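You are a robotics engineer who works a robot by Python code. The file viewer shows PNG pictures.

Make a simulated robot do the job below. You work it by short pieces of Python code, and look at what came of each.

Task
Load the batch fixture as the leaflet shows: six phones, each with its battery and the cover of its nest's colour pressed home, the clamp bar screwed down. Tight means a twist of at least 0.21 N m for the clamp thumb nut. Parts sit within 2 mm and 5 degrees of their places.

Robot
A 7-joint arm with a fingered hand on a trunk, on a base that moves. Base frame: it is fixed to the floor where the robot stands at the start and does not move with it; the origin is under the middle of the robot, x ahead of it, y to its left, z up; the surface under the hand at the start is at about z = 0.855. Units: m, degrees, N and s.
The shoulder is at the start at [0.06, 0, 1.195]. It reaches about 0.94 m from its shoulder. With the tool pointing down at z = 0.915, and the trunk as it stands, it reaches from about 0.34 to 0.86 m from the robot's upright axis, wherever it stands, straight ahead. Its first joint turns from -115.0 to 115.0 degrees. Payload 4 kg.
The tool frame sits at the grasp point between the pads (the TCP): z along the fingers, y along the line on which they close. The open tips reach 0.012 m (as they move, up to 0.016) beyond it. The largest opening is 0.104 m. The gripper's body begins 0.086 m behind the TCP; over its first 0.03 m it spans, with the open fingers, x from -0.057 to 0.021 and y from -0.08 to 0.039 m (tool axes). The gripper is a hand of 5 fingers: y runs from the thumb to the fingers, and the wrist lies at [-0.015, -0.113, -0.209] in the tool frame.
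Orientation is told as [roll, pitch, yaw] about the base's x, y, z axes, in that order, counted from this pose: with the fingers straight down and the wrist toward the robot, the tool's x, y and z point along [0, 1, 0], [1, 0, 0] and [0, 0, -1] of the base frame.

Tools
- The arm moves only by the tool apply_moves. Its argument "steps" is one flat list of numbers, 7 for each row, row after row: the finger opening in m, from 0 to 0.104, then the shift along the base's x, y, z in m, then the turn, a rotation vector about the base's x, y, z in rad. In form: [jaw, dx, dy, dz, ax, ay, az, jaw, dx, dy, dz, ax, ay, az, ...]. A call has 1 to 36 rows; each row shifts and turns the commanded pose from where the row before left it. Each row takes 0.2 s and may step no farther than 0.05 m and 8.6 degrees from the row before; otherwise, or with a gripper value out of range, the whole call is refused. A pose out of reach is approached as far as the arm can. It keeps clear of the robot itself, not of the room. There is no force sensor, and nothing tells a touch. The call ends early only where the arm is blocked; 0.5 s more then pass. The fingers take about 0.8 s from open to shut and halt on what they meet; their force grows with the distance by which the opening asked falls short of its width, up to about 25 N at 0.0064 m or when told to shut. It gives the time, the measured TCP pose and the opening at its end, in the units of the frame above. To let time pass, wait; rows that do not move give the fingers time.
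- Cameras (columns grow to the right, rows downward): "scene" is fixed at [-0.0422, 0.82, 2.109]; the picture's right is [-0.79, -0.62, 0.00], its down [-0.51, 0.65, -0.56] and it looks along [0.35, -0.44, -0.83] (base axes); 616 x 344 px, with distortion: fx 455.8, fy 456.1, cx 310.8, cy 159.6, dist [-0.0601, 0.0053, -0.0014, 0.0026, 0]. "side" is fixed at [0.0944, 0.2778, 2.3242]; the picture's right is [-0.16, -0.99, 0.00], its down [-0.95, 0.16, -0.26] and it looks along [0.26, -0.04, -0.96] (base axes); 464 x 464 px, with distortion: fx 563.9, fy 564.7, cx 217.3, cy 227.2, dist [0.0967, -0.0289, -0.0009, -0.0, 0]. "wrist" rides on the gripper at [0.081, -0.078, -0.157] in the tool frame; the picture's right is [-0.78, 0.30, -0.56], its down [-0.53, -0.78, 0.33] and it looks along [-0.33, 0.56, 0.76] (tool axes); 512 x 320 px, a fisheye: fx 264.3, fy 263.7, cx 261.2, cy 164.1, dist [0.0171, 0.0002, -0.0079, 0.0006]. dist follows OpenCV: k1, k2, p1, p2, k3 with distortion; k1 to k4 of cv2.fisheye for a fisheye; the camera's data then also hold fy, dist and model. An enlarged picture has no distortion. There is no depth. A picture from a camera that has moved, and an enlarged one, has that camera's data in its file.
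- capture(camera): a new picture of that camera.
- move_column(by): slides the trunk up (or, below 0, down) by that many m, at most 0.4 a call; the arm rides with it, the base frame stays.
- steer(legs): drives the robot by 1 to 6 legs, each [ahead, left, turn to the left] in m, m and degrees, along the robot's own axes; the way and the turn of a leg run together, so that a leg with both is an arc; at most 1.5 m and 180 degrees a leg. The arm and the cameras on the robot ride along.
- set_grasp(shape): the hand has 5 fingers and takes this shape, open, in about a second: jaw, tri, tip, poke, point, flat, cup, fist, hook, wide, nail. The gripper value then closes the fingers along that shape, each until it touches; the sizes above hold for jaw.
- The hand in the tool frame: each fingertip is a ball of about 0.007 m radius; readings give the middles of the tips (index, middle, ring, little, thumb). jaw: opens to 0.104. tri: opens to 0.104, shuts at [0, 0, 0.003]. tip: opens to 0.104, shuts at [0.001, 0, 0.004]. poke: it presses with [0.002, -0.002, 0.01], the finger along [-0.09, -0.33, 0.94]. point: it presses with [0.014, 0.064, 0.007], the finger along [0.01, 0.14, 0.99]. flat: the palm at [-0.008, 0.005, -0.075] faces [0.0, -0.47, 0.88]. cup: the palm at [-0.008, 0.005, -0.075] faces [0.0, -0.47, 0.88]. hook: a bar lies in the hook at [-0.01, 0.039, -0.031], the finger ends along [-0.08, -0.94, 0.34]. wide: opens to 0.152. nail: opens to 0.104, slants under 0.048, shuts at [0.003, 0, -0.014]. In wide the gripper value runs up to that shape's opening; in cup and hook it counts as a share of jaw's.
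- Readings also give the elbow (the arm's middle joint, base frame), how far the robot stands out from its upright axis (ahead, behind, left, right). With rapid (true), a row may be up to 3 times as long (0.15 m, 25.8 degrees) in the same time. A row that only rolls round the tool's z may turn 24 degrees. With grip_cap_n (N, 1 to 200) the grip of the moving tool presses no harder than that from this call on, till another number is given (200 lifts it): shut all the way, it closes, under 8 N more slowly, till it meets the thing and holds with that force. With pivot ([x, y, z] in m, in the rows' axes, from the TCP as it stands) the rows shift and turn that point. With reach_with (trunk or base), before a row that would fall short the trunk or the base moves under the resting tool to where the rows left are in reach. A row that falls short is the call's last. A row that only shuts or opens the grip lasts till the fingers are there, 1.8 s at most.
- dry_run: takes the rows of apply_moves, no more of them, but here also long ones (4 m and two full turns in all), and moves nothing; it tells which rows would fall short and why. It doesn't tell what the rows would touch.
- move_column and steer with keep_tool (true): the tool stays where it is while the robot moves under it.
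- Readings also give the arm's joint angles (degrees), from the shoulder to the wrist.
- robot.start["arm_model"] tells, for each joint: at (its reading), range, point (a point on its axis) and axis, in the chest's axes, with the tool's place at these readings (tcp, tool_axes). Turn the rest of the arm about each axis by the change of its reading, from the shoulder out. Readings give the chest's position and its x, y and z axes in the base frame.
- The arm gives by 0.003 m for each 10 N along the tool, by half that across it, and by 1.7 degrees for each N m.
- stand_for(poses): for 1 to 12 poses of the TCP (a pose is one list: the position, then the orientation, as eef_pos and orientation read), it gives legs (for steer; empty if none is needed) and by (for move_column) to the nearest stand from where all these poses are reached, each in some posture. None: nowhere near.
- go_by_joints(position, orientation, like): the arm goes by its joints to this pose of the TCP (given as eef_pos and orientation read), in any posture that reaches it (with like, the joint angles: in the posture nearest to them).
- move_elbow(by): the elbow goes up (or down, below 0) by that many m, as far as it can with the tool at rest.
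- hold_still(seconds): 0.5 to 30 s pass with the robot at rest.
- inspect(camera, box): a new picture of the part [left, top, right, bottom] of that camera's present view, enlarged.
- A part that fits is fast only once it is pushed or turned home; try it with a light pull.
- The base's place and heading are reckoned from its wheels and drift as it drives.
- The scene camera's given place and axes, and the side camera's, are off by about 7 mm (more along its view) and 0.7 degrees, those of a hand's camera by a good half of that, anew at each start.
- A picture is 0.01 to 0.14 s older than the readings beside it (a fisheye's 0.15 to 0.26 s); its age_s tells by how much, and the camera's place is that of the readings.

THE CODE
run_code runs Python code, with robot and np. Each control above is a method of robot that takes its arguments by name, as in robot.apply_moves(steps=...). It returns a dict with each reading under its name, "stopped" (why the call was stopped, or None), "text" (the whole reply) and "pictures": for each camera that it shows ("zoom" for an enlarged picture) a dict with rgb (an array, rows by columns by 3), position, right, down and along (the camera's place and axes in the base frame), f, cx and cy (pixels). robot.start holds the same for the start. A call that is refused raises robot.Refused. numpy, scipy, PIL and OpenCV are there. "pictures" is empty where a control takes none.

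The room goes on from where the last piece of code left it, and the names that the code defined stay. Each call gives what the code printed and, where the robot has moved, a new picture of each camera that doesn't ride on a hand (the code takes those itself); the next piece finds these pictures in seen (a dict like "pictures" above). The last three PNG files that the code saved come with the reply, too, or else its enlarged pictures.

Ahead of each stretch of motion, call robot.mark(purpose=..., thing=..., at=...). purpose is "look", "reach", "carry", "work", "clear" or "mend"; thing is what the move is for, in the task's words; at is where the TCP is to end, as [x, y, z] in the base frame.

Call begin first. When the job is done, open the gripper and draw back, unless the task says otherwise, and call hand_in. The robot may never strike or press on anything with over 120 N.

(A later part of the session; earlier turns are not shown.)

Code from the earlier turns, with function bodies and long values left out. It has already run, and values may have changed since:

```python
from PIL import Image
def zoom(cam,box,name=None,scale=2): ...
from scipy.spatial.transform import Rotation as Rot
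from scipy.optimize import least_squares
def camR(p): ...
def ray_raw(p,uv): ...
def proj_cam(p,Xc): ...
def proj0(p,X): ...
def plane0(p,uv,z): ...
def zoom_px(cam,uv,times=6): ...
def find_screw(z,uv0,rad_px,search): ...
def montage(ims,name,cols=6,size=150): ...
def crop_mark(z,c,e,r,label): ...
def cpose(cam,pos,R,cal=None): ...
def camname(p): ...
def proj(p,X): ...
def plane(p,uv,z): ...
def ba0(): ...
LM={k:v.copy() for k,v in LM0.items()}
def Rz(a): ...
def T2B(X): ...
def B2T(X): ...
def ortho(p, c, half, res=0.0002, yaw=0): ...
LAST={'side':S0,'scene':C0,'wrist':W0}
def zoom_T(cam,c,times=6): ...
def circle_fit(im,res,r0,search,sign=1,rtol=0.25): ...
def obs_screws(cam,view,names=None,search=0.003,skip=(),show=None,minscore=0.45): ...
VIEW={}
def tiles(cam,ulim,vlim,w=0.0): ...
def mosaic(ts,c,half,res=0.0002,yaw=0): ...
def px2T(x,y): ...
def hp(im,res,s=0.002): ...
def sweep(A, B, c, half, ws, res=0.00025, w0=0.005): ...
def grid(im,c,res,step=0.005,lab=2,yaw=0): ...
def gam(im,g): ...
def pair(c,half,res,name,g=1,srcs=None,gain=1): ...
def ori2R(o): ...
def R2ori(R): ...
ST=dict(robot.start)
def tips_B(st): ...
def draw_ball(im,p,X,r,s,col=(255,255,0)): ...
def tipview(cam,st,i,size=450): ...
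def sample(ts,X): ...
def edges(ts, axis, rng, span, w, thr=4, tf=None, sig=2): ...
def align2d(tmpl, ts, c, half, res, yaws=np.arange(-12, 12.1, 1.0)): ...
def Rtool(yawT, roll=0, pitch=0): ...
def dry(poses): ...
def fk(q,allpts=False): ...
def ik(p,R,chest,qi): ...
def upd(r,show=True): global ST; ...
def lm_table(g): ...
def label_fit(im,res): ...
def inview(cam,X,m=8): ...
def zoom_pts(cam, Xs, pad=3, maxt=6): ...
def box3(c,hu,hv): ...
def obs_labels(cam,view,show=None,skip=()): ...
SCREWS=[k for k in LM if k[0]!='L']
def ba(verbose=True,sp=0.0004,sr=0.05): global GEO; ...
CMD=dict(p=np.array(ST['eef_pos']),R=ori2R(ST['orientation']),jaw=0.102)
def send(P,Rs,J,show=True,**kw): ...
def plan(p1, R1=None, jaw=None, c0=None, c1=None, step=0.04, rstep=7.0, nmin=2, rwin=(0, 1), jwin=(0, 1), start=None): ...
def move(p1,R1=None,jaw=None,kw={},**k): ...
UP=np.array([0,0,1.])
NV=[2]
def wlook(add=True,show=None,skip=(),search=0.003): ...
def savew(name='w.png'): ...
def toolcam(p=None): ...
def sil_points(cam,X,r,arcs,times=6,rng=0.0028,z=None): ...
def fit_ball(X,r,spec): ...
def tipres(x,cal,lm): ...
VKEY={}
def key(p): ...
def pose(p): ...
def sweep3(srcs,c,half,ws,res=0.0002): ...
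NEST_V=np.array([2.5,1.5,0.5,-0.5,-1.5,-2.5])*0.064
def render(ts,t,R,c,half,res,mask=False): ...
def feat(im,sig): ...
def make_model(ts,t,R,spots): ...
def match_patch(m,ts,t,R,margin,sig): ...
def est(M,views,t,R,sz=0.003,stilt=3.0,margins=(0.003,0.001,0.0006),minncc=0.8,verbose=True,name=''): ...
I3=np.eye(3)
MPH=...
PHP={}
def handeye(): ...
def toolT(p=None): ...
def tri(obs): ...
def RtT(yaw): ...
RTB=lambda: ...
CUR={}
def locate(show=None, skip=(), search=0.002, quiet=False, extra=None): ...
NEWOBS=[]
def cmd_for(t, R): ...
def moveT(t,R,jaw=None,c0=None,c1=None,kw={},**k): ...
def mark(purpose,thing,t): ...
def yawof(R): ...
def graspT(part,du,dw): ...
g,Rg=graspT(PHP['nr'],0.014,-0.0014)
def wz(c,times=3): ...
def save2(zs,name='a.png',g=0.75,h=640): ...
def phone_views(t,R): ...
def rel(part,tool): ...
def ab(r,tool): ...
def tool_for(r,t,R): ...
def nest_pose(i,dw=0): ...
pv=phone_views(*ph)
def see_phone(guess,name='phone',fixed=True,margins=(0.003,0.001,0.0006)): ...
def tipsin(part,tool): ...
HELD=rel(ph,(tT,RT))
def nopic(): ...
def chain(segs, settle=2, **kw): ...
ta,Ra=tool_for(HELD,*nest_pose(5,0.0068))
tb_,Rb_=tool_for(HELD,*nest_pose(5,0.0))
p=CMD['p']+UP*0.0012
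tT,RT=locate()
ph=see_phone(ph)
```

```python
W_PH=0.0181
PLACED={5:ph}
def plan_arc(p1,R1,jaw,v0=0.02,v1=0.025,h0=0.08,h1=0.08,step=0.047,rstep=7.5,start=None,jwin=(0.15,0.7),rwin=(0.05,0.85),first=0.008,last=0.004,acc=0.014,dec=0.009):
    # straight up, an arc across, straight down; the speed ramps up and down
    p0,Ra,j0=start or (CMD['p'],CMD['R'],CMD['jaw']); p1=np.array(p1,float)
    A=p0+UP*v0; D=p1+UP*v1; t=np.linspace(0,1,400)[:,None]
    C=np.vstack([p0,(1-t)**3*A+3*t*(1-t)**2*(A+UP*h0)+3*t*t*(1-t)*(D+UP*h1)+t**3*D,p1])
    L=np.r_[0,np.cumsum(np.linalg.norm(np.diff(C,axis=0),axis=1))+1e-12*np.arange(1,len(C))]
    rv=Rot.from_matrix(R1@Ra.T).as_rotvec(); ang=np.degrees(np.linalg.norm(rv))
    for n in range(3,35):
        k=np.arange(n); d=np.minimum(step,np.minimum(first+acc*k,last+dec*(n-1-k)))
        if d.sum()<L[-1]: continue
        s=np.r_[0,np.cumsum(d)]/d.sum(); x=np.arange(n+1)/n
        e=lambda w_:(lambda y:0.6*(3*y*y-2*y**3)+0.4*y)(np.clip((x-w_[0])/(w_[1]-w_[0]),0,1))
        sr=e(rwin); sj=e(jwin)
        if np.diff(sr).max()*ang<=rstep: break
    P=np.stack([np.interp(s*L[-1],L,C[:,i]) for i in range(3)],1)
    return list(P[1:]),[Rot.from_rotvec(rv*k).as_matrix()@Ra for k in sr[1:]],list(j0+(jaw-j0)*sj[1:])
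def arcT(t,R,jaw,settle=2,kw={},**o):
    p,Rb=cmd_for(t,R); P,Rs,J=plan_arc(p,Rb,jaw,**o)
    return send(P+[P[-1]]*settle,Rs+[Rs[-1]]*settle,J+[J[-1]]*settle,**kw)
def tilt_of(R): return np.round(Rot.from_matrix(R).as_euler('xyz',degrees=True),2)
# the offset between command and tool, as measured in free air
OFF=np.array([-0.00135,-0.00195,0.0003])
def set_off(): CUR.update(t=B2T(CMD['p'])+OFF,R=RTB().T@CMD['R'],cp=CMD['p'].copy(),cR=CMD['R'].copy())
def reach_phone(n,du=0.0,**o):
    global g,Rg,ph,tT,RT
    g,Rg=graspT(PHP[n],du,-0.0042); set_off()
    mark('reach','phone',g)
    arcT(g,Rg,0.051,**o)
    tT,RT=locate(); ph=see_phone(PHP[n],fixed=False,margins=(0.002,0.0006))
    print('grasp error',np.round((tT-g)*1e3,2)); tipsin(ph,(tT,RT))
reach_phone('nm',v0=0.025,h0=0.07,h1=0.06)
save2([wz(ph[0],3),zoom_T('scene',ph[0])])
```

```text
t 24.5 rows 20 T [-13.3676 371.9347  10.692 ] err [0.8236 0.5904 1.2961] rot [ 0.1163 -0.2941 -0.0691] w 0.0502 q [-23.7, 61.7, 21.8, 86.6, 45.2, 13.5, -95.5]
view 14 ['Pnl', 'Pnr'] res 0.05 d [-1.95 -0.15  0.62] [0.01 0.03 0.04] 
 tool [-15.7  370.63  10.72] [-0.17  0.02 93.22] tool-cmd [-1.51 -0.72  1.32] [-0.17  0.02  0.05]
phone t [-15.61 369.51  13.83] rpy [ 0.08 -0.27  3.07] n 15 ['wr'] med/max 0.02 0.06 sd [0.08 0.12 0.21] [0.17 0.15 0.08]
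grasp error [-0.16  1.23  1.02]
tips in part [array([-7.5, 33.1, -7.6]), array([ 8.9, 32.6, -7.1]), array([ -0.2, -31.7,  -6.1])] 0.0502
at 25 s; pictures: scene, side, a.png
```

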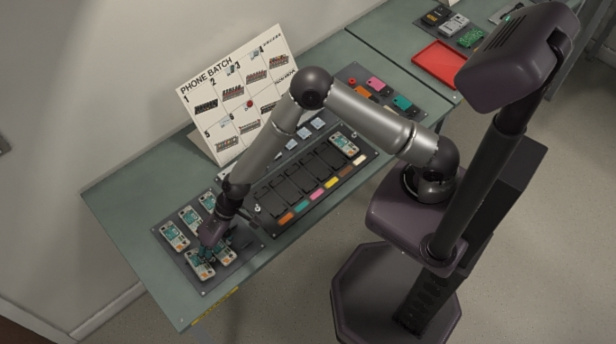

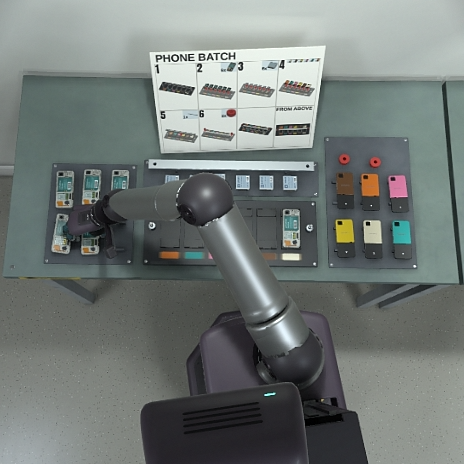

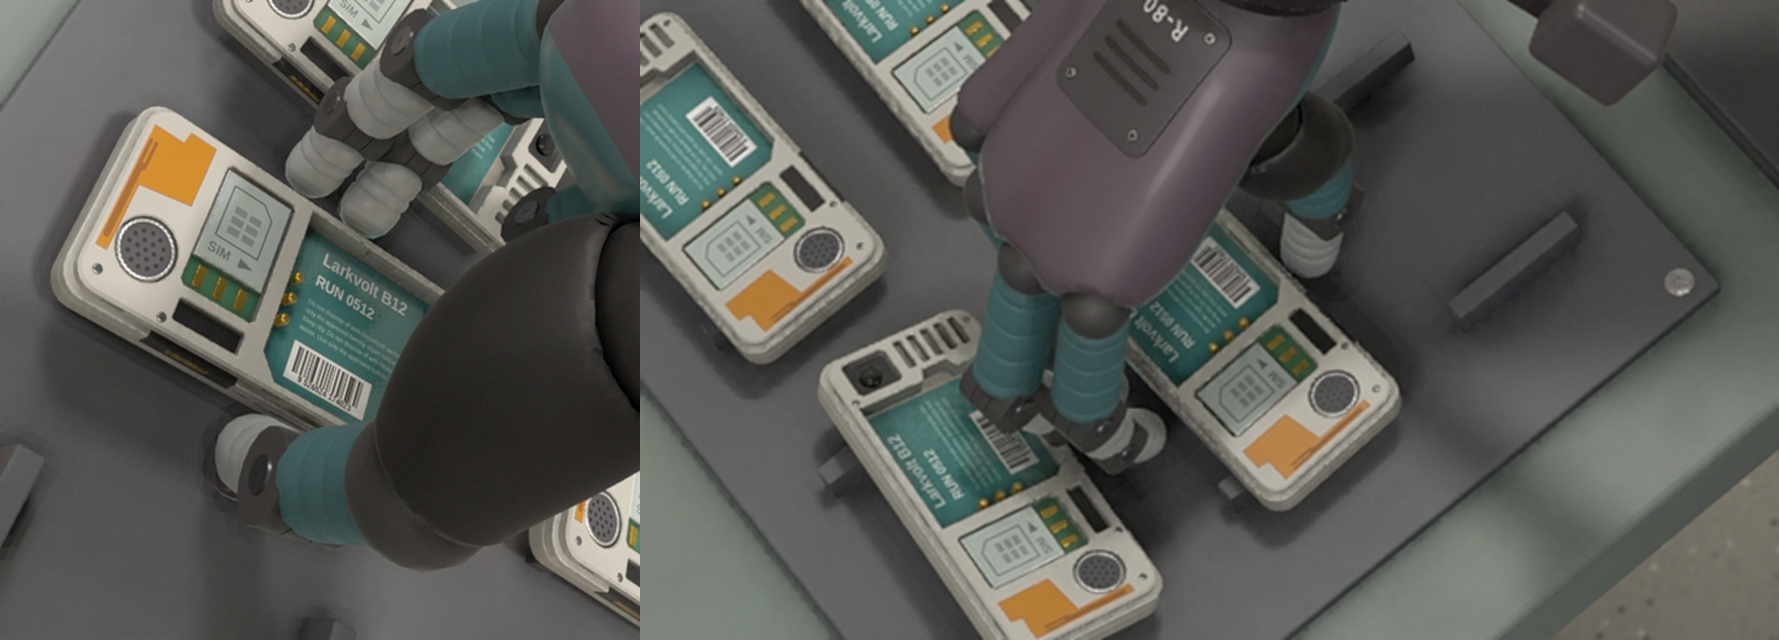

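```python
import inspect as _i
def locate(show=None,skip=(),search=0.003,quiet=False):
    LAST['wrist']=P=robot.capture(camera='wrist')['pictures']['wrist']
    v=NV[0]; NV[0]+=1; VKEY[tuple(np.round(P['position'],4))]=v; VIEW[v]=np.zeros(6)
    o=obs_screws('wrist',v,names=[k for k in SCREWS if k not in skip and np.linalg.norm(LM[k]-P['position'])<0.42],search=search,show=show,minscore=0.6)+obs_labels('wrist',v,show,skip)
    pos,R=cpose('wrist',np.array(P['position']),camR(P))
    pe=T2B(B2T(CMD['p'])+OFF)+CMD['R']@handeye()[0]
    def f(d):
        out=[]
        for a in o:
            x=(LM[a['name']]-pos-d[:3])@(Rot.from_rotvec(d[3:]).as_matrix()@R); out+=list((x-a['ray']*np.linalg.norm(x))/0.0001)
        return np.r_[out,d[:3]/0.001,d[3:]/np.radians(0.05)]
    s=least_squares(f,np.zeros(6),x_scale=1e-3,loss='soft_l1',f_scale=2.5); VIEW[v]=s.x
    NEWOBS.extend(o)
    t,Rr=toolT(); CUR.update(t=t,R=Rr,cp=CMD['p'].copy(),cR=CMD['R'].copy())
    if not quiet: print('view',v,''.join(a['name']+' ' for a in o),'res',np.round(np.abs(s.fun[:-6]).max()*0.1,2) if o else None,'d',np.round(s.x[:3]*1e3,1),np.degrees(s.x[3:]).round(2),'\n tool',np.round(t*1e3,2),R2ori(Rr).round(2),'tool-cmd',np.round((t-B2T(CMD['p']))*1e3,2),(R2ori(Rr)-R2ori(RTB().T@CMD['R'])).round(2))
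    return t,Rr
def close_phone(du=0.0,cap=10):
    global tT,RT,ph,HELD
    y=yawof(ph[1]); t=np.r_[ph[0][:2],0.0138]+Rz(y)@np.array([du,0.0007,-0.0046]); p,Rb=cmd_for(t,RtT(90+y))
    send([p,p],[Rb]*2,[CMD['jaw'],0.0],grip_cap_n=cap)
    tT,RT=locate(); ph=see_phone(ph,fixed=False,margins=(0.002,0.0006)); HELD=rel(ph,(tT,RT)); tipsin(ph,(tT,RT))
def carry_phone(i,hover=0.0095,**o):
    global tT,RT,ph,HELD
    t1,R1=tool_for(HELD,*nest_pose(i,hover)); set_off()
    mark('carry','phone to its nest',tool_for(HELD,*nest_pose(i))[0])
    arcT(t1,R1,0.0,settle=2,**o)
    tT,RT=locate(); ph=see_phone(ab(HELD,(tT,RT))); HELD=rel(ph,(tT,RT)); tipsin(ph,(tT,RT))
close_phone()
carry_phone(4,v0=0.02,v1=0.012,h0=0.07,h1=0.05)
save2([wz(ph[0],3),zoom_T('scene',ph[0])])
```

```text
t 26.8 rows 2 T [-14.4393 368.708   10.192 ] err [-0.2956 -2.216   2.3112] rot [-0.003  -0.3692  0.0821] w 0.0398 q [-23.4, 61.9, 22.1, 86.9, 45.1, 13.3, -95.8]
view 15 Pnl Pnr  res 0.01 d [-0.4 -1.2 -0.1] [-0.01  0.    0.01] 
 tool [-15.87 369.57   7.97] [-0.11 -0.04 93.25] tool-cmd [-1.73 -1.36  0.09] [-0.27 -0.02  0.23]
phone t [-15.59 369.18  13.63] rpy [ 0.15 -0.1   2.88] n 15 ['wr'] med/max 0.02 0.05 sd [0.08 0.12 0.2 ] [0.17 0.14 0.08]
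tips in part [array([-8. , 26.6, -9.6]), array([ 9.3, 27. , -9.6]), array([ -0.2, -28.5,  -7.8])] 0.0398
t 31.1 rows 18 T [  7.8731 -95.9758  21.192 ] err [-3.3006 -2.3103 -0.4465] rot [-0.0938 -0.1917  0.1345] w 0.04 q [43.6, 50.7, 21.6, 115.3, 34.6, 33.4, -140.5]
view 16 L0 L1 L2 L3 L4 L5  res 0.03 d [ 0.3 -0.5  0. ] [ 0.01 -0.    0.02] 
 tool [  9.4  -96.72  21.49] [-0.08  0.12 90.61] tool-cmd [-1.77 -3.06 -0.15] [-0.07  0.02  0.25]
phone t [ 10.08 -97.21  27.17] rpy [-0.38 -0.67  1.14] n 31 ['sc', 'si', 'wr'] med/max 0.05 0.39 sd [0.03 0.03 0.06] [0.17 0.06 0.05]
tips in part [array([-8.1, 26.9, -9.4]), array([ 9.2, 27.1, -9.6]), array([  0.1, -27.9,  -9.1])] 0.04
at 31 s; pictures: scene, side, a.png
```

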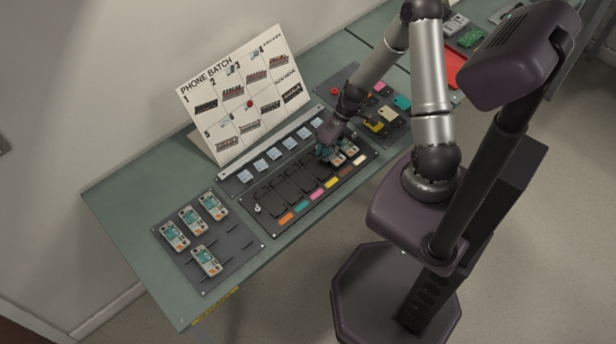

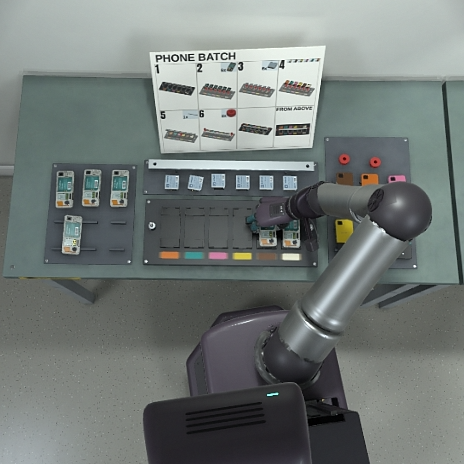

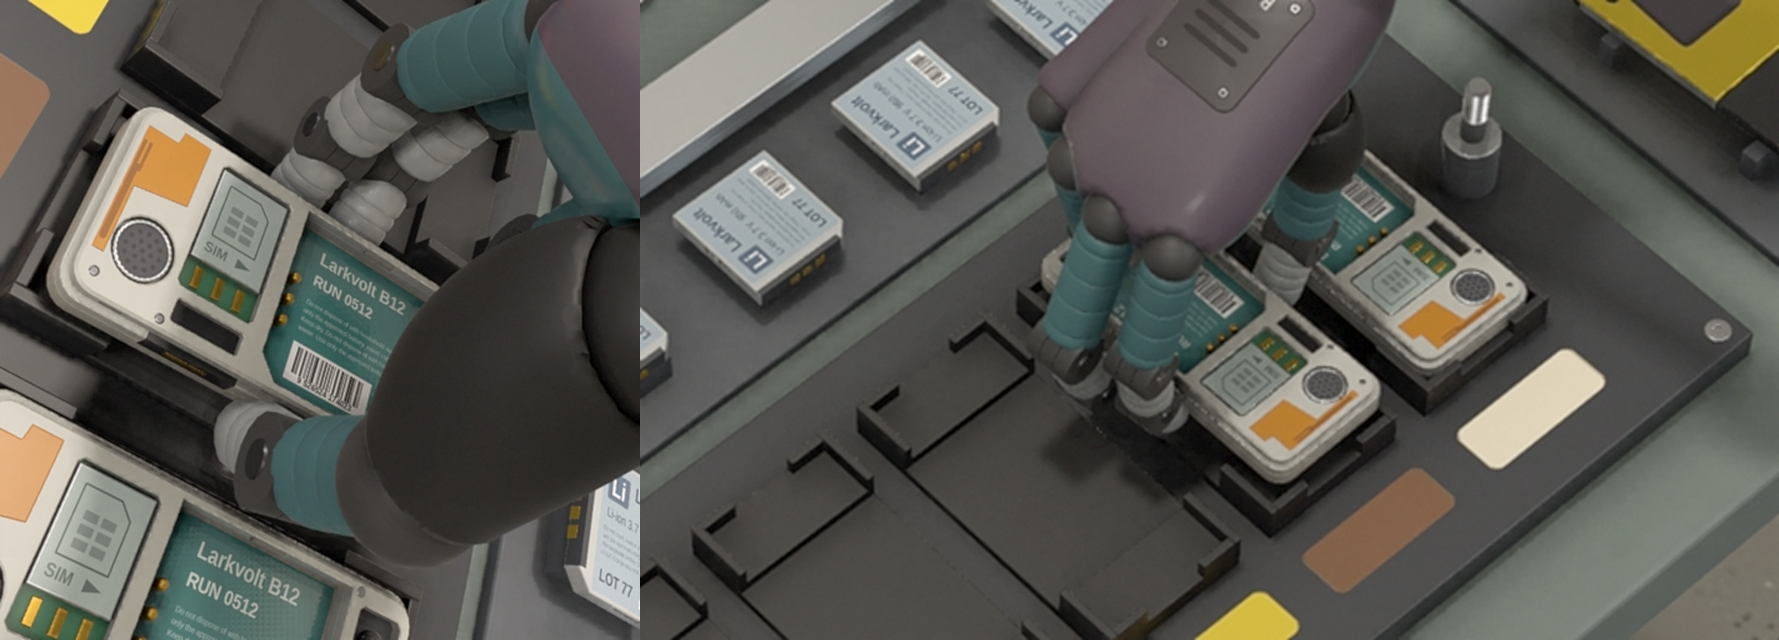

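```python
def perr(part,t,R,hl=0.05):
    e=(part[0]-t)*1e3; y=yawof(part[1]@R.T); return e,y,abs(e[1])+abs(np.radians(y))*hl*1e3
def blend_off(k=0.5):
    # after a long move the arm's small overshoot dies away: expect part of the way back to the usual offset
    o=CUR['t']-B2T(CUR['cp']); CUR['t']=CUR['t']+k*(OFF-o)*[1,1,0.5]
def line_up_phone(i,dw=0.0071,k=0.6):
    global tT,RT,ph,HELD
    blend_off(k)
    chain([(*tool_for(HELD,*nest_pose(i,dw)),0.0,dict(nmin=2))],settle=2)
    tT,RT=locate(); ph=see_phone(ab(HELD,(tT,RT)),margins=(0.0015,0.0006)); HELD=rel(ph,(tT,RT))
    print('error',perr(ph,*nest_pose(i,dw)))
def lower_phone(i,dw=0.0006):
    global tT,RT,ph,HELD
    h=ph[0][2]-W_PH
    chain([(*tool_for(HELD,*nest_pose(i,h-0.0002)),0.0,dict(nmin=1)),(*tool_for(HELD,*nest_pose(i,dw)),0.0,dict(nmin=3))],settle=1)
    tT,RT=locate(); ph=see_phone(ab(HELD,(tT,RT)),margins=(0.002,0.0006)); tipsin(ph,(tT,RT))
def release_phone(i,jaw=0.050):
    global tT,RT,ph
    mark('clear','phone in its nest',tT+[0,0,0.04])
    send([CMD['p']]*2,[CMD['R']]*2,[jaw]*2)
    tT,RT=locate(quiet=True); ph=see_phone((np.r_[ph[0][:2],W_PH],Rz(yawof(ph[1]))),margins=(0.002,0.0006),name='released'); PLACED[i]=ph
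line_up_phone(4)
e,y,m=perr(ph,*nest_pose(4,0.007))
if m<1.0 and abs(e[0])<1.0: lower_phone(4)
save2([wz(ph[0],3),zoom_T('scene',ph[0])])
```

```text
t 32.0 rows 4 T [ 10.3491 -94.4366  20.792 ] err [-0.5328 -1.3661  1.2479] rot [ 0.0275 -0.2706  0.0718] w 0.04 q [43.7, 51.3, 21.8, 115.2, 35.3, 33.2, -140.1]
view 17 L0 L1 L2 L3 L4 L5  res 0.05 d [-0.  -0.2 -0.9] [ 0.01 -0.   -0.02] 
 tool [  9.66 -94.82  19.9 ] [ 0.35 -0.27 89.51] tool-cmd [-1.22 -1.75  0.36] [-0.32  0.    0.28]
phone t [ 10.41 -95.42  25.65] rpy [ 0.06 -0.19  0.03] n 30 ['sc', 'si', 'wr'] med/max 0.06 0.32 sd [0.03 0.03 0.06] [0.17 0.06 0.05]
error (array([0.3056, 0.5848, 0.4468]), np.float64(0.02828941114753014), np.float64(0.6094398399264002))
t 33.4 rows 5 T [  9.3777 -94.0954  14.492 ] err [-1.1796 -0.4349  1.8927] rot [ 0.0897 -0.0623  0.402 ] w 0.0392 q [43.4, 52.3, 21.4, 114.6, 34.9, 33.1, -139.8]
view 18 L0 L1 L2 L3 L4  res 0.05 d [-0.5  0.9  0.1] [-0.01  0.01 -0.05] 
 tool [  9.3  -94.45  13.93] [ 0.81 -0.31 89.56] tool-cmd [-1.26 -0.79  1.33] [-0.05 -0.1   0.36]
phone t [  9.99 -95.73  21.51] rpy [ 2.07  3.59 -0.66] n 26 ['sc', 'si', 'wr'] med/max 0.08 0.27 sd [0.03 0.04 0.06] [0.18 0.06 0.05]
tips in part [array([ -7.7,  27.1, -12.7]), array([  9.5,  27.6, -11.2]), array([ -0.3, -28.1,  -9.5])] 0.0392
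at 33 s; pictures: scene, side, a.png
```

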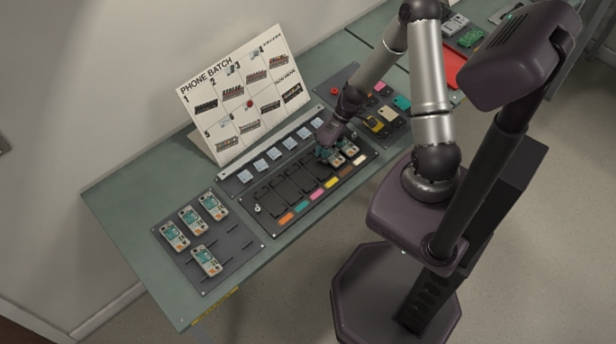

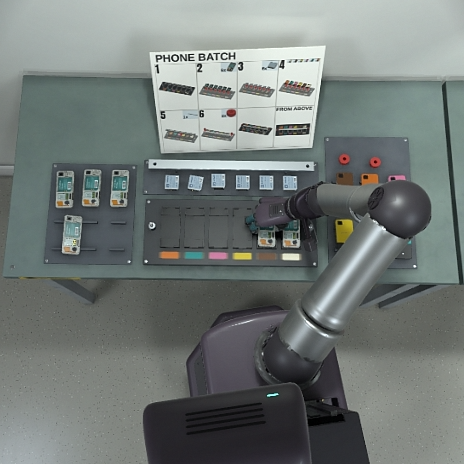

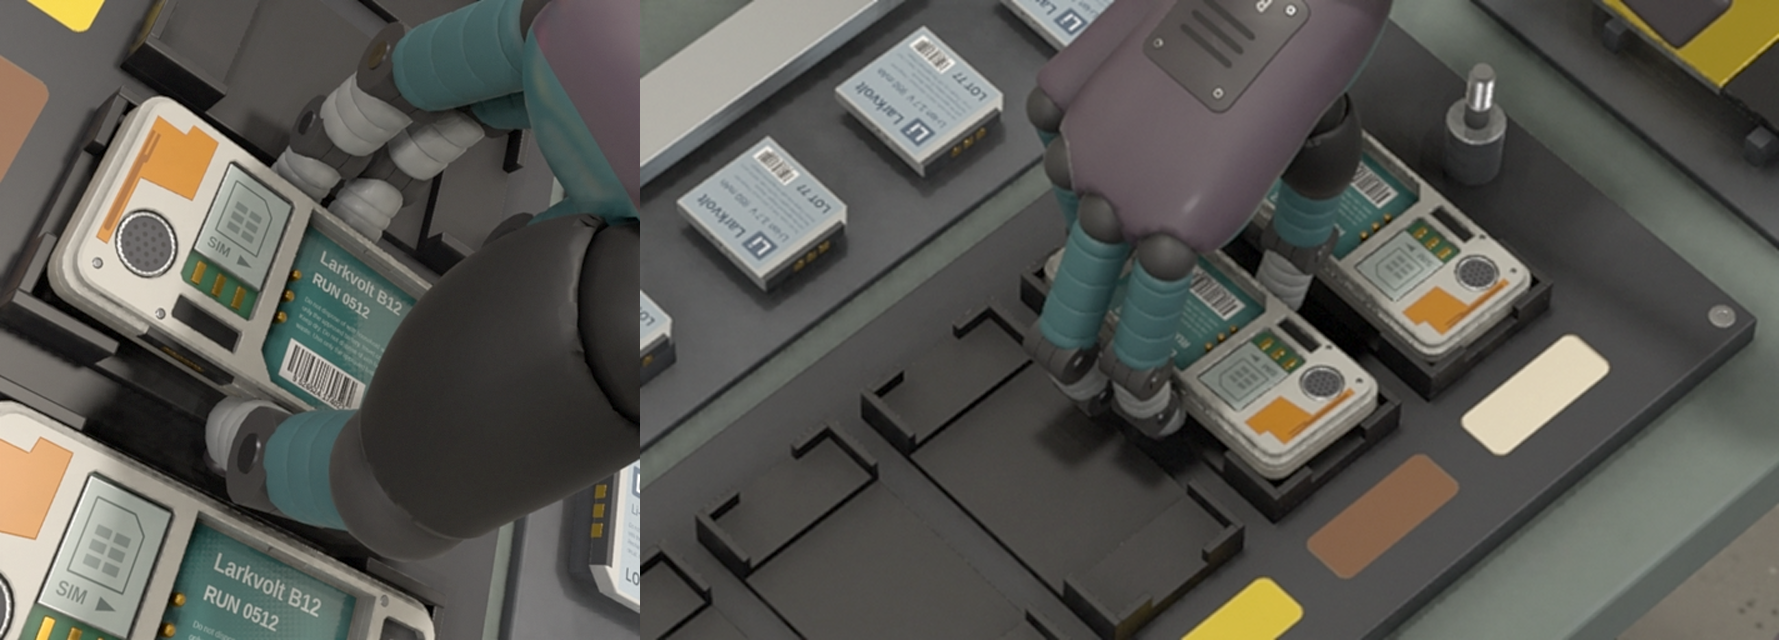

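```python
mark('mend','phone in the brown nest',tT)
p=CMD['p']+RTB()@np.array([0.0009,-0.0003,0.001]); Rb=Rz(0.66)@CMD['R']
send([p]*3,[Rb]*3,[0.0]*3)
tT,RT=locate(); ph=see_phone(ph,margins=(0.002,0.0006)); tipsin(ph,(tT,RT))
def bottom(part,d=0.01175): return part[0]+part[1]@[0,0,-d]
print('bottom',bottom(ph)*1e3)
save2([wz(ph[0]+[-0.03,0,0],4),zoom_T('scene',ph[0])])
```

```text
t 34.0 rows 3 T [  8.9666 -94.0642  14.792 ] err [-2.4907 -0.1037  1.1927] rot [0.1904 0.0384 0.1425] w 0.0394 q [43.3, 52.3, 21.4, 114.4, 34.5, 33.7, -139.8]
view 19 L0 L1 L2 L3 L4 L5  res 0.04 d [-0.1  0.3 -0.8] [-0.02  0.01 -0.1 ] 
 tool [  9.33 -94.81  14.71] [ 0.87 -0.47 89.93] tool-cmd [-2.13 -0.85  1.11] [ 0.01 -0.26  0.07]
phone t [ 10.01 -95.84  21.6 ] rpy [ 1.99  3.5  -0.7 ] n 27 ['sc', 'si', 'wr'] med/max 0.11 0.31 sd [0.03 0.04 0.06] [0.18 0.06 0.06]
tips in part [array([ -8. ,  26.9, -11.9]), array([  8.2,  27. , -11. ]), array([ -0.1, -28.3,  -8.9])] 0.0394
bottom [  9.3004 -95.4266   9.8783]
at 34 s; pictures: scene, side, a.png
```

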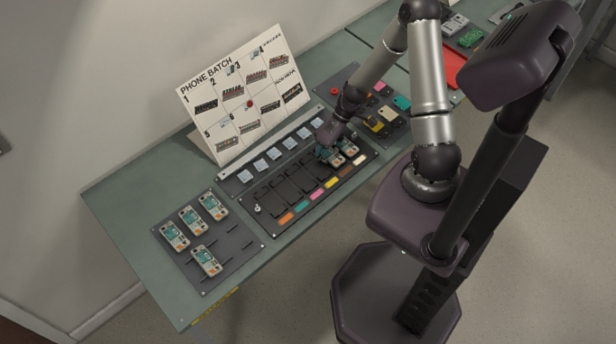

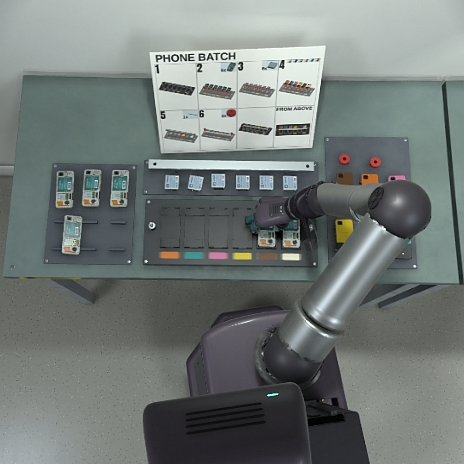

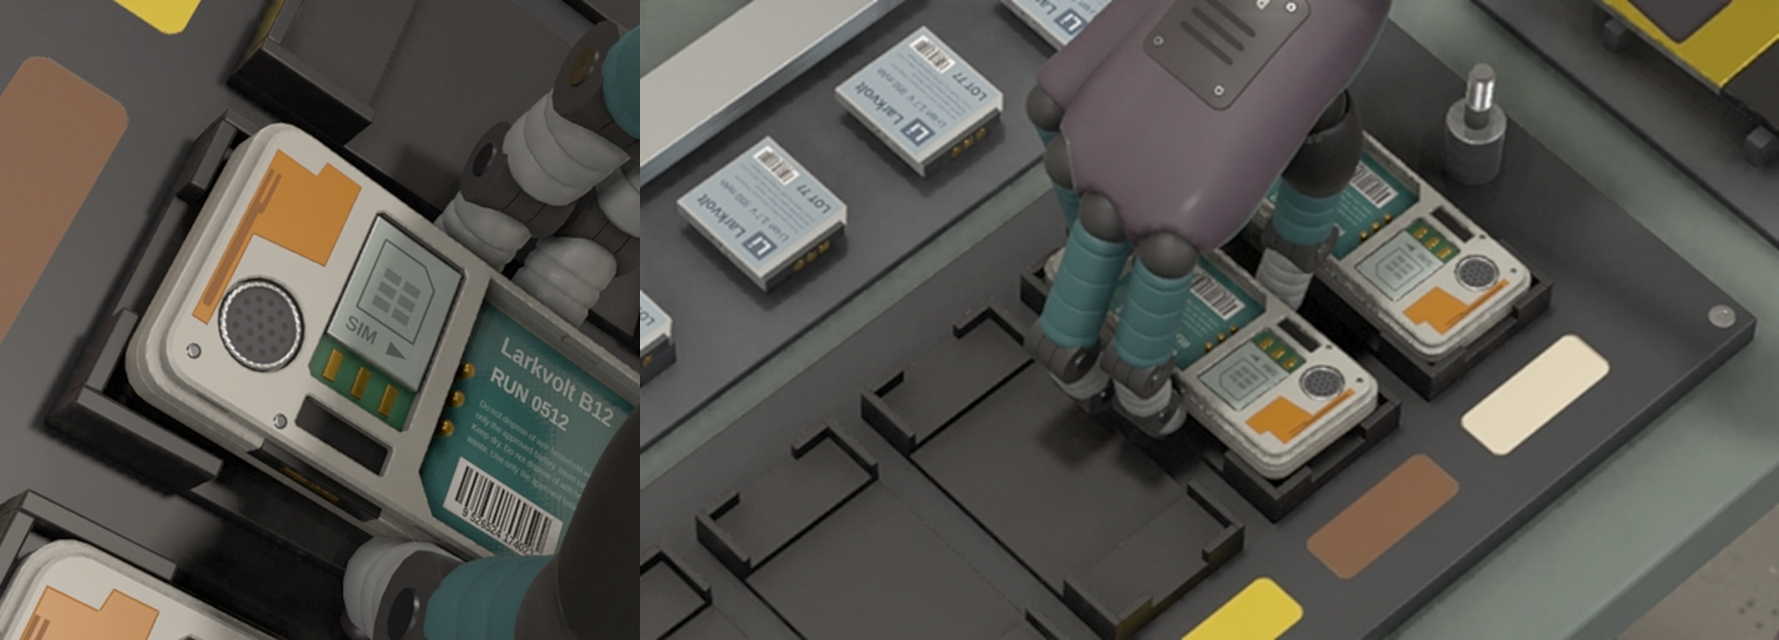

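```python
p=CMD['p']+RTB()@np.array([0.0,-0.0002,0.0028])
send([p]*3,[CMD['R']]*3,[0.0]*3)
tT,RT=locate(); ph=see_phone(ph); tipsin(ph,(tT,RT)); HELD=rel(ph,(tT,RT))
def corners(part,hl=0.0515,hw=0.0228,d=0.01175): return np.array([part[0]+part[1]@[a*hl,b*hw,-d] for a in (-1,1) for b in (1,-1)])
print('bottom',bottom(ph)*1e3); print(corners(ph)*1e3-[0,-96,0])
save2([wz(ph[0]+[-0.03,0,0],4),zoom_T('scene',ph[0])])
```

```text
t 34.7 rows 3 T [  9.1494 -94.5402  16.492 ] err [-2.3079 -0.3797  0.0927] rot [0.1904 0.0384 0.1425] w 0.0381 q [43.3, 52.0, 21.3, 114.4, 34.5, 33.8, -139.7]
view 20 L0 L1 L2 L3 L4 L5  res 0.04 d [-0.9  0.5 -1. ] [-0.01  0.01 -0.02] 
 tool [  9.71 -95.61  15.62] [ 0.83 -0.36 90.05] tool-cmd [-1.75 -1.45 -0.78] [-0.03 -0.15  0.19]
phone t [ 10.48 -96.78  21.56] rpy [2.15 2.48 0.27] n 28 ['sc', 'si', 'wr'] med/max 0.1 0.33 sd [0.03 0.03 0.06] [0.19 0.06 0.05]
tips in part [array([ -7.9,  27.1, -10.9]), array([ 9.1, 28.2, -9.1]), array([ -0.8, -28.1,  -7.8])] 0.0381
bottom [  9.9749 -96.3453   9.8263]
[[-41.5451  22.2005  12.9046]
 [-41.4079 -23.3674  11.1982]
 [ 61.3576  22.6768   8.4543]
 [ 61.4948 -22.891    6.748 ]]
at 35 s; pictures: scene, side, a.png
```

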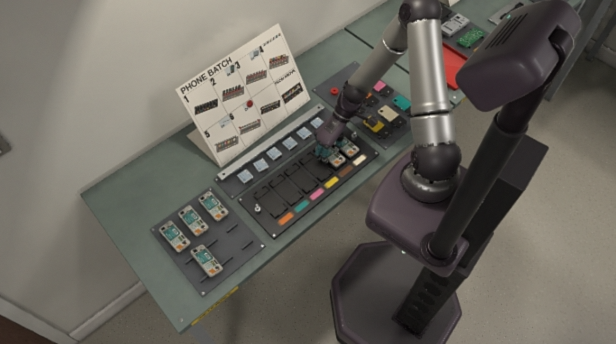

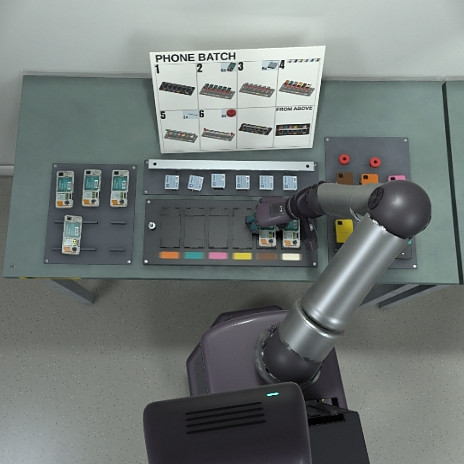

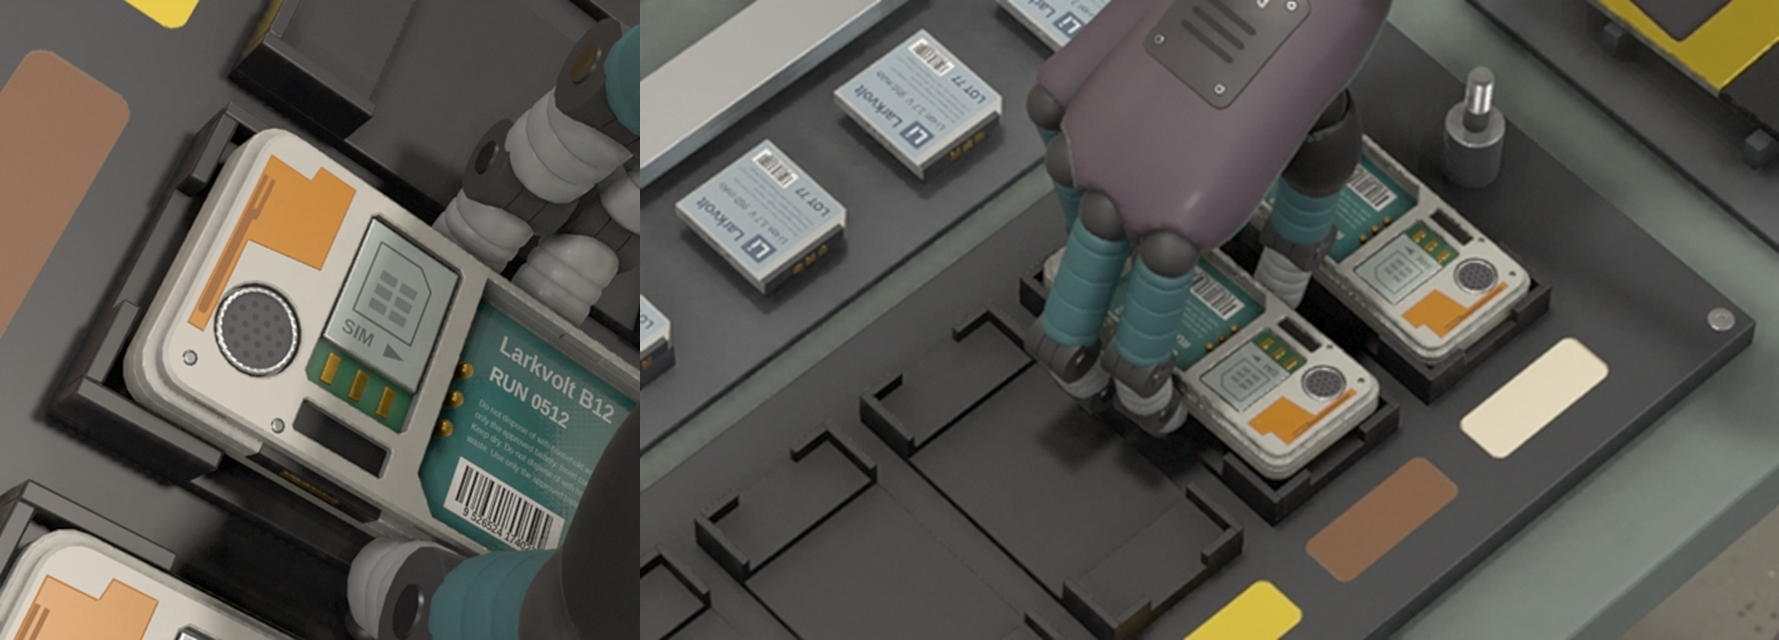

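```python
p=CMD['p']+RTB()@np.array([0.0,0.0002,-0.0025])
send([p]*2,[CMD['R']]*2,[0.0]*2)
def release_phone(i,jaw=0.050):
    global tT,RT,ph
    mark('clear','phone in its nest',tT+[0,0,0.04])
    send([CMD['p']]*3,[CMD['R']]*3,[jaw]*3)
    tT,RT=locate(); ph=see_phone((np.r_[ph[0][:2],W_PH],Rz(yawof(ph[1]))),name='released'); PLACED[i]=ph
release_phone(4)
save2([wz(ph[0],3),zoom_T('scene',ph[0])])
```

```text
t 35.5 rows 2 T [ 10.965  -96.2589  16.092 ] err [-0.4924 -2.2984  2.1927] rot [ 0.1902 -0.0618  0.042 ] w 0.0381 q [43.4, 52.3, 21.4, 114.3, 34.5, 33.6, -139.8]
t 37.2 rows 3 T [ 10.6187 -96.0138  15.692 ] err [-0.8387 -2.0532  1.7927] rot [0.1904 0.0384 0.1425] w 0.0504 q [43.3, 52.4, 21.3, 114.3, 34.5, 33.6, -139.8]
view 21 L0 L1 L2 L3 L4 L5  res 0.04 d [-0.2  0.1  0.3] [ 0.    0.   -0.06] 
 tool [  9.63 -95.45  14.07] [ 0.89 -0.38 90.07] tool-cmd [-1.83 -1.49  0.17] [ 0.03 -0.17  0.21]
released t [  9.91 -96.48  18.3 ] rpy [0.24 0.07 0.15] n 28 ['sc', 'si', 'wr'] med/max 0.1 0.3 sd [0.03 0.03 0.06] [0.19 0.07 0.05]
at 37 s; pictures: scene, side, a.png
```

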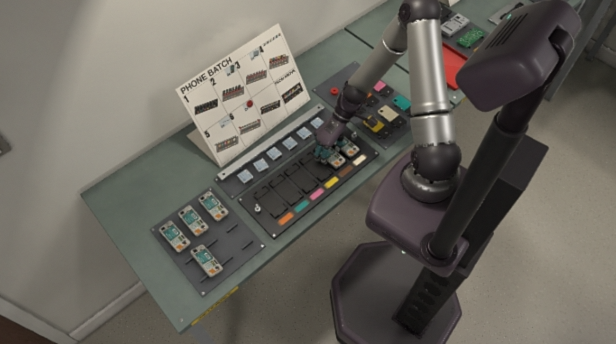

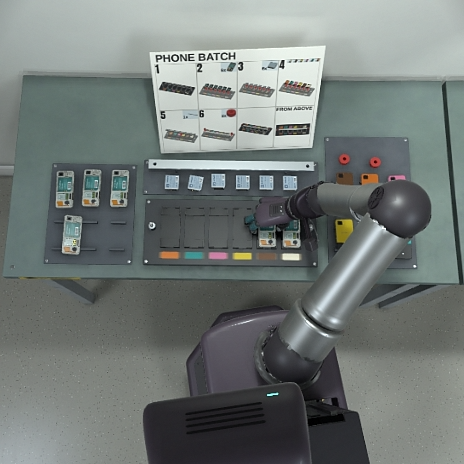

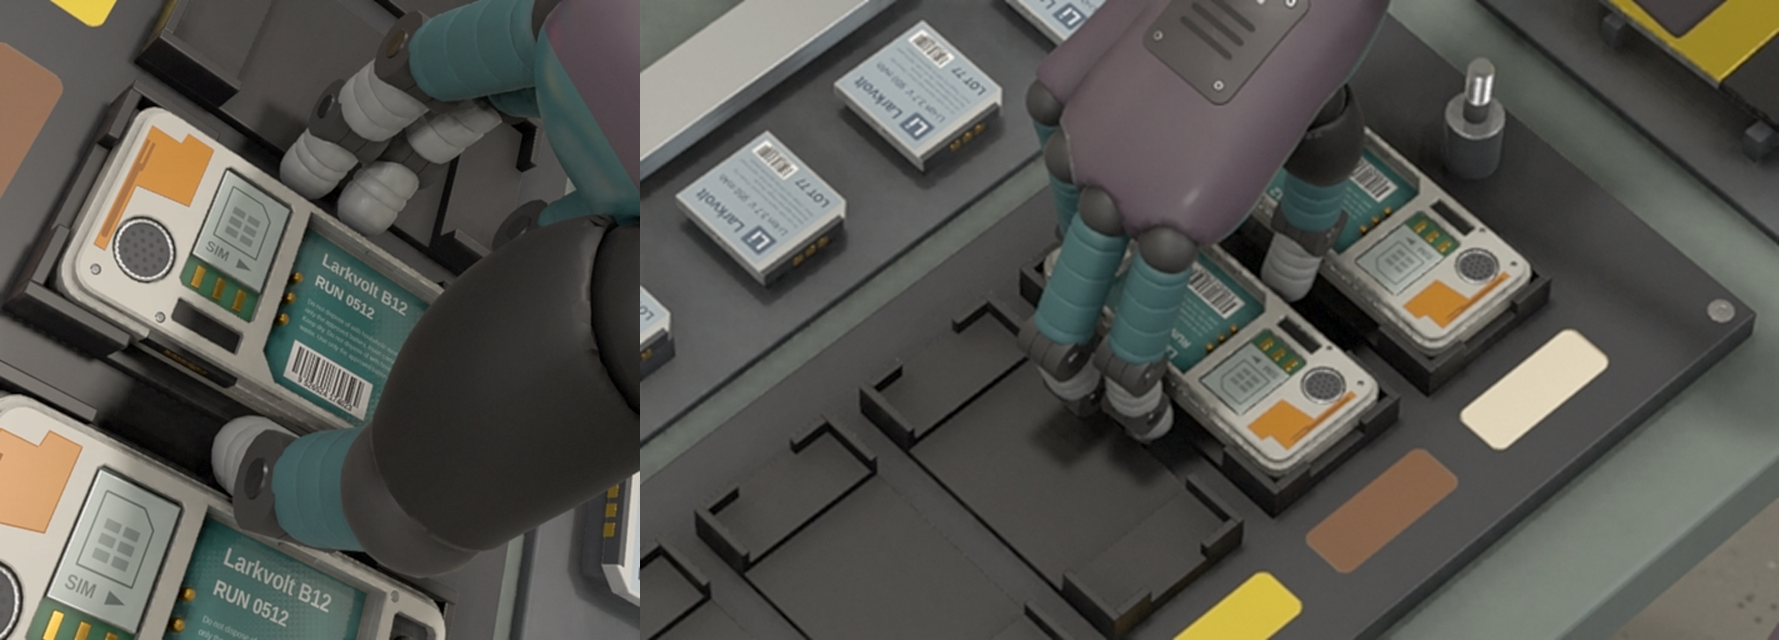

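```python
OFF=np.array([-0.00155,-0.0017,0.0003]); OFFY=0.18
def set_off(): CUR.update(t=B2T(CMD['p'])+OFF,R=Rz(OFFY)@RTB().T@CMD['R'],cp=CMD['p'].copy(),cR=CMD['R'].copy())
def nest_pose(i,dw=0): return np.array([0.01005,NEST_V[i]-0.00015,W_PH+dw]),I3
def pick_phone(n,du=0.0,cap=10,**o):
    global g,Rg,ph,tT,RT,HELD
    t,R=PHP[n]; y=yawof(R); g=np.r_[t[:2],0.0138]+Rz(y)@np.array([du,0.0005,-0.0045]); Rg=RtT(90+y); set_off()
    mark('reach','phone',g)
    p,Rb=cmd_for(g,Rg); P,Rs,J=plan_arc(p,Rb,0.051,**o)
    send(P+[p]*3,Rs+[Rb]*3,J+[0.051,0.051,0.0],grip_cap_n=cap)
    tT,RT=locate(); ph=see_phone(PHP[n],fixed=False); HELD=rel(ph,(tT,RT)); tipsin(ph,(tT,RT))
def carry_phone(i,hover=0.0085,**o):
    global tT,RT,ph,HELD
    t1,R1=tool_for(HELD,*nest_pose(i,hover)); set_off()
    mark('carry','phone to its nest',tool_for(HELD,*nest_pose(i))[0])
    arcT(t1,R1,0.0,settle=4,**o)
    tT,RT=locate(); ph=see_phone(ab(HELD,(tT,RT))); HELD=rel(ph,(tT,RT)); tipsin(ph,(tT,RT))
    print('error',perr(ph,*nest_pose(i,hover)))
def line_up_phone(i,dw=0.0069):
    global tT,RT,ph,HELD
    chain([(*tool_for(HELD,*nest_pose(i,dw)),0.0,dict(nmin=2))],settle=4)
    tT,RT=locate(); ph=see_phone(ab(HELD,(tT,RT)),margins=(0.0015,0.0006)); HELD=rel(ph,(tT,RT))
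    print('error',perr(ph,*nest_pose(i,dw)))
def lower_phone(i,dw=0.0008):
    global tT,RT,ph,HELD
    h=ph[0][2]-W_PH
    chain([(*tool_for(HELD,*nest_pose(i,h-0.0002)),0.0,dict(nmin=1)),(*tool_for(HELD,*nest_pose(i,dw)),0.0,dict(nmin=4))],settle=2)
    tT,RT=locate(); ph=see_phone(ab(HELD,(tT,RT))); tipsin(ph,(tT,RT))
pick_phone('nl',v0=0.025,h0=0.07,h1=0.06)
carry_phone(3,v0=0.02,v1=0.012,h0=0.07,h1=0.05)
nopic()
```

```text
t 43.5 rows 21 T [-13.3502 443.0544  13.092 ] err [-1.1582  0.1576  4.092 ] rot [-0.119  -0.1901 -0.0184] w 0.0145 q [-38.5, 64.3, 10.1, 75.2, 49.0, 14.6, -80.2]
view 22 Pnl  res 0.01 d [-1.  -0.1 -0.3] [-0.    0.01  0.  ] 
 tool [-13.31 441.44  10.9 ] [-0.19  0.22 85.18] tool-cmd [-1.12 -1.45  1.9 ] [-0.19  0.22 -0.04]
phone too few patches 0
Traceback (most recent call last):
  File "code46", line 29, in <module>
    pick_phone('nl',v0=0.025,h0=0.07,h1=0.06)
    ~~~~~~~~~~^^^^^^^^^^^^^^^^^^^^^^^^^^^^^^^
  File "code46", line 11, in pick_phone
    tT,RT=locate(); ph=see_phone(PHP[n],fixed=False); HELD=rel(ph,(tT,RT)); tipsin(ph,(tT,RT))
                                                           ~~~^^^^^^^^^^^^
  File "code31", line 10, in rel
    def rel(part,tool): return (part[0]-tool[0])@tool[1], tool[1].T@part[1]
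                                ~~~~^^^
TypeError: 'NoneType' object is not subscriptable
at 43 s; pictures: scene, side, 489_zoom.png, 490_zoom.png, 491_zoom.png
```

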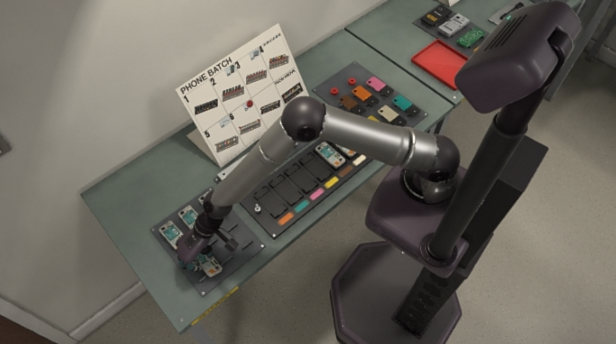

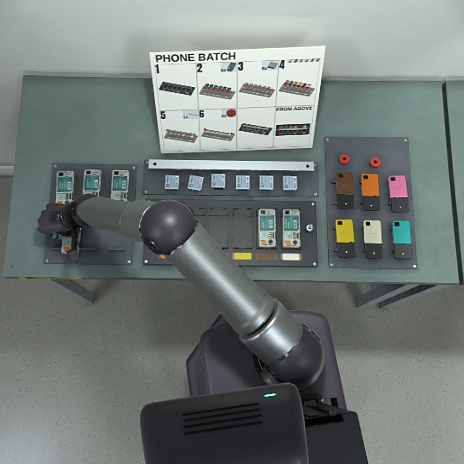

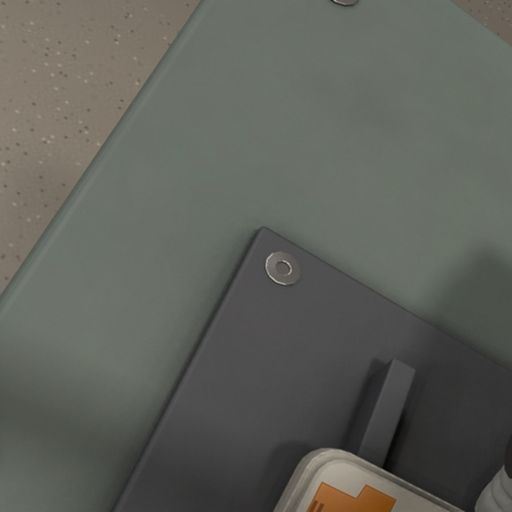

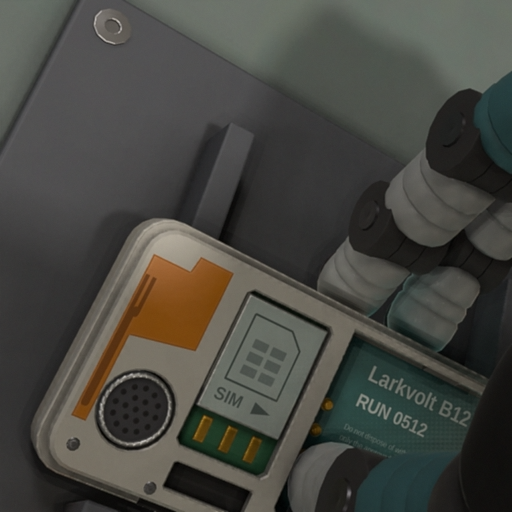

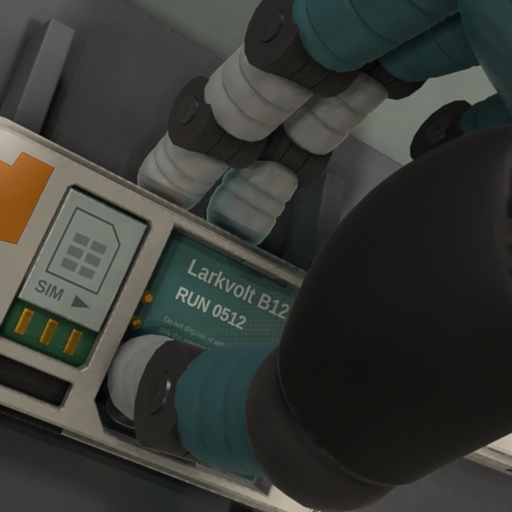

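```python
print(ST['fingertips'],ST['trunk travel left (down, up)'],ST['robot x, y, heading'],ST['elbow'])
savew('b.png')
save2([zoom_T('scene',g),zoom_T('side',g)],h=600)
best=None
for dv in (-0.008,-0.014,-0.02):
  for roll in (0,12,24):
    R=Rz(-4.6)@Rot.from_euler('x',roll,degrees=True).as_matrix(); t=PHP['nl'][0]+[0,dv,-0.002]
    if best is None: pv=[wz(t+[du,0,0],3.5) for du in (-0.03,0.01)]; best=[]
    a=est(MPH,[pv],t,R,margins=(0.006,0.003,0.001),stilt=20,sz=0.01,minncc=0.7,name=f'{dv} {roll}')
    if a: best.append(a)
```

```text
[[0.0087, 0.0034, 0.004], [-0.0088, 0.0056, 0.0034], [-0.0249, -0.0074, -0.0605], [-0.0353, -0.0077, -0.0664], [-0.0009, -0.0298, 0.0022]] [-0.775, 0.215] [0.0509, 0.1289, -0.1] [0.3564, 0.325, 1.3485]
-0.008 0 t [-37.53 401.83  82.03] rpy [ 3.97  1.44 -4.82] n 2 ['wr'] med/max 0.0 0.01 sd [2.15 1.21 4.51] [20.28 16.36  6.67]
-0.008 12 t [-43.29 404.59  74.86] rpy [42.26 21.2   3.75] n 3 ['wr'] med/max 0.0 0.0 sd [0.52 0.57 0.6 ] [1.36 1.31 0.59]
-0.008 24 too few patches 1
-0.014 0 t [-11.99 424.19  11.82] rpy [-3.26  3.91 -8.34] n 2 ['wr'] med/max 0.0 0.0 sd [3.95 3.4  8.41] [19.11  5.88  2.59]
-0.014 12 too few patches 1
-0.014 24 too few patches 1
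-0.02 0 t [-14.27 417.94   9.24] rpy [21.05 -0.29 -0.38] n 12 ['wr'] med/max 0.05 0.21 sd [0.2  0.15 0.43] [0.49 0.29 0.08]
-0.02 12 t [-14.25 417.95   9.22] rpy [21.   -0.33 -0.39] n 12 ['wr'] med/max 0.05 0.21 sd [0.2  0.15 0.43] [0.48 0.28 0.1 ]
-0.02 24 t [-14.26 417.94   9.22] rpy [21.02 -0.31 -0.38] n 12 ['wr'] med/max 0.05 0.21 sd [0.2  0.15 0.43] [0.49 0.27 0.12]
at 43 s; pictures: b.png, a.png
```

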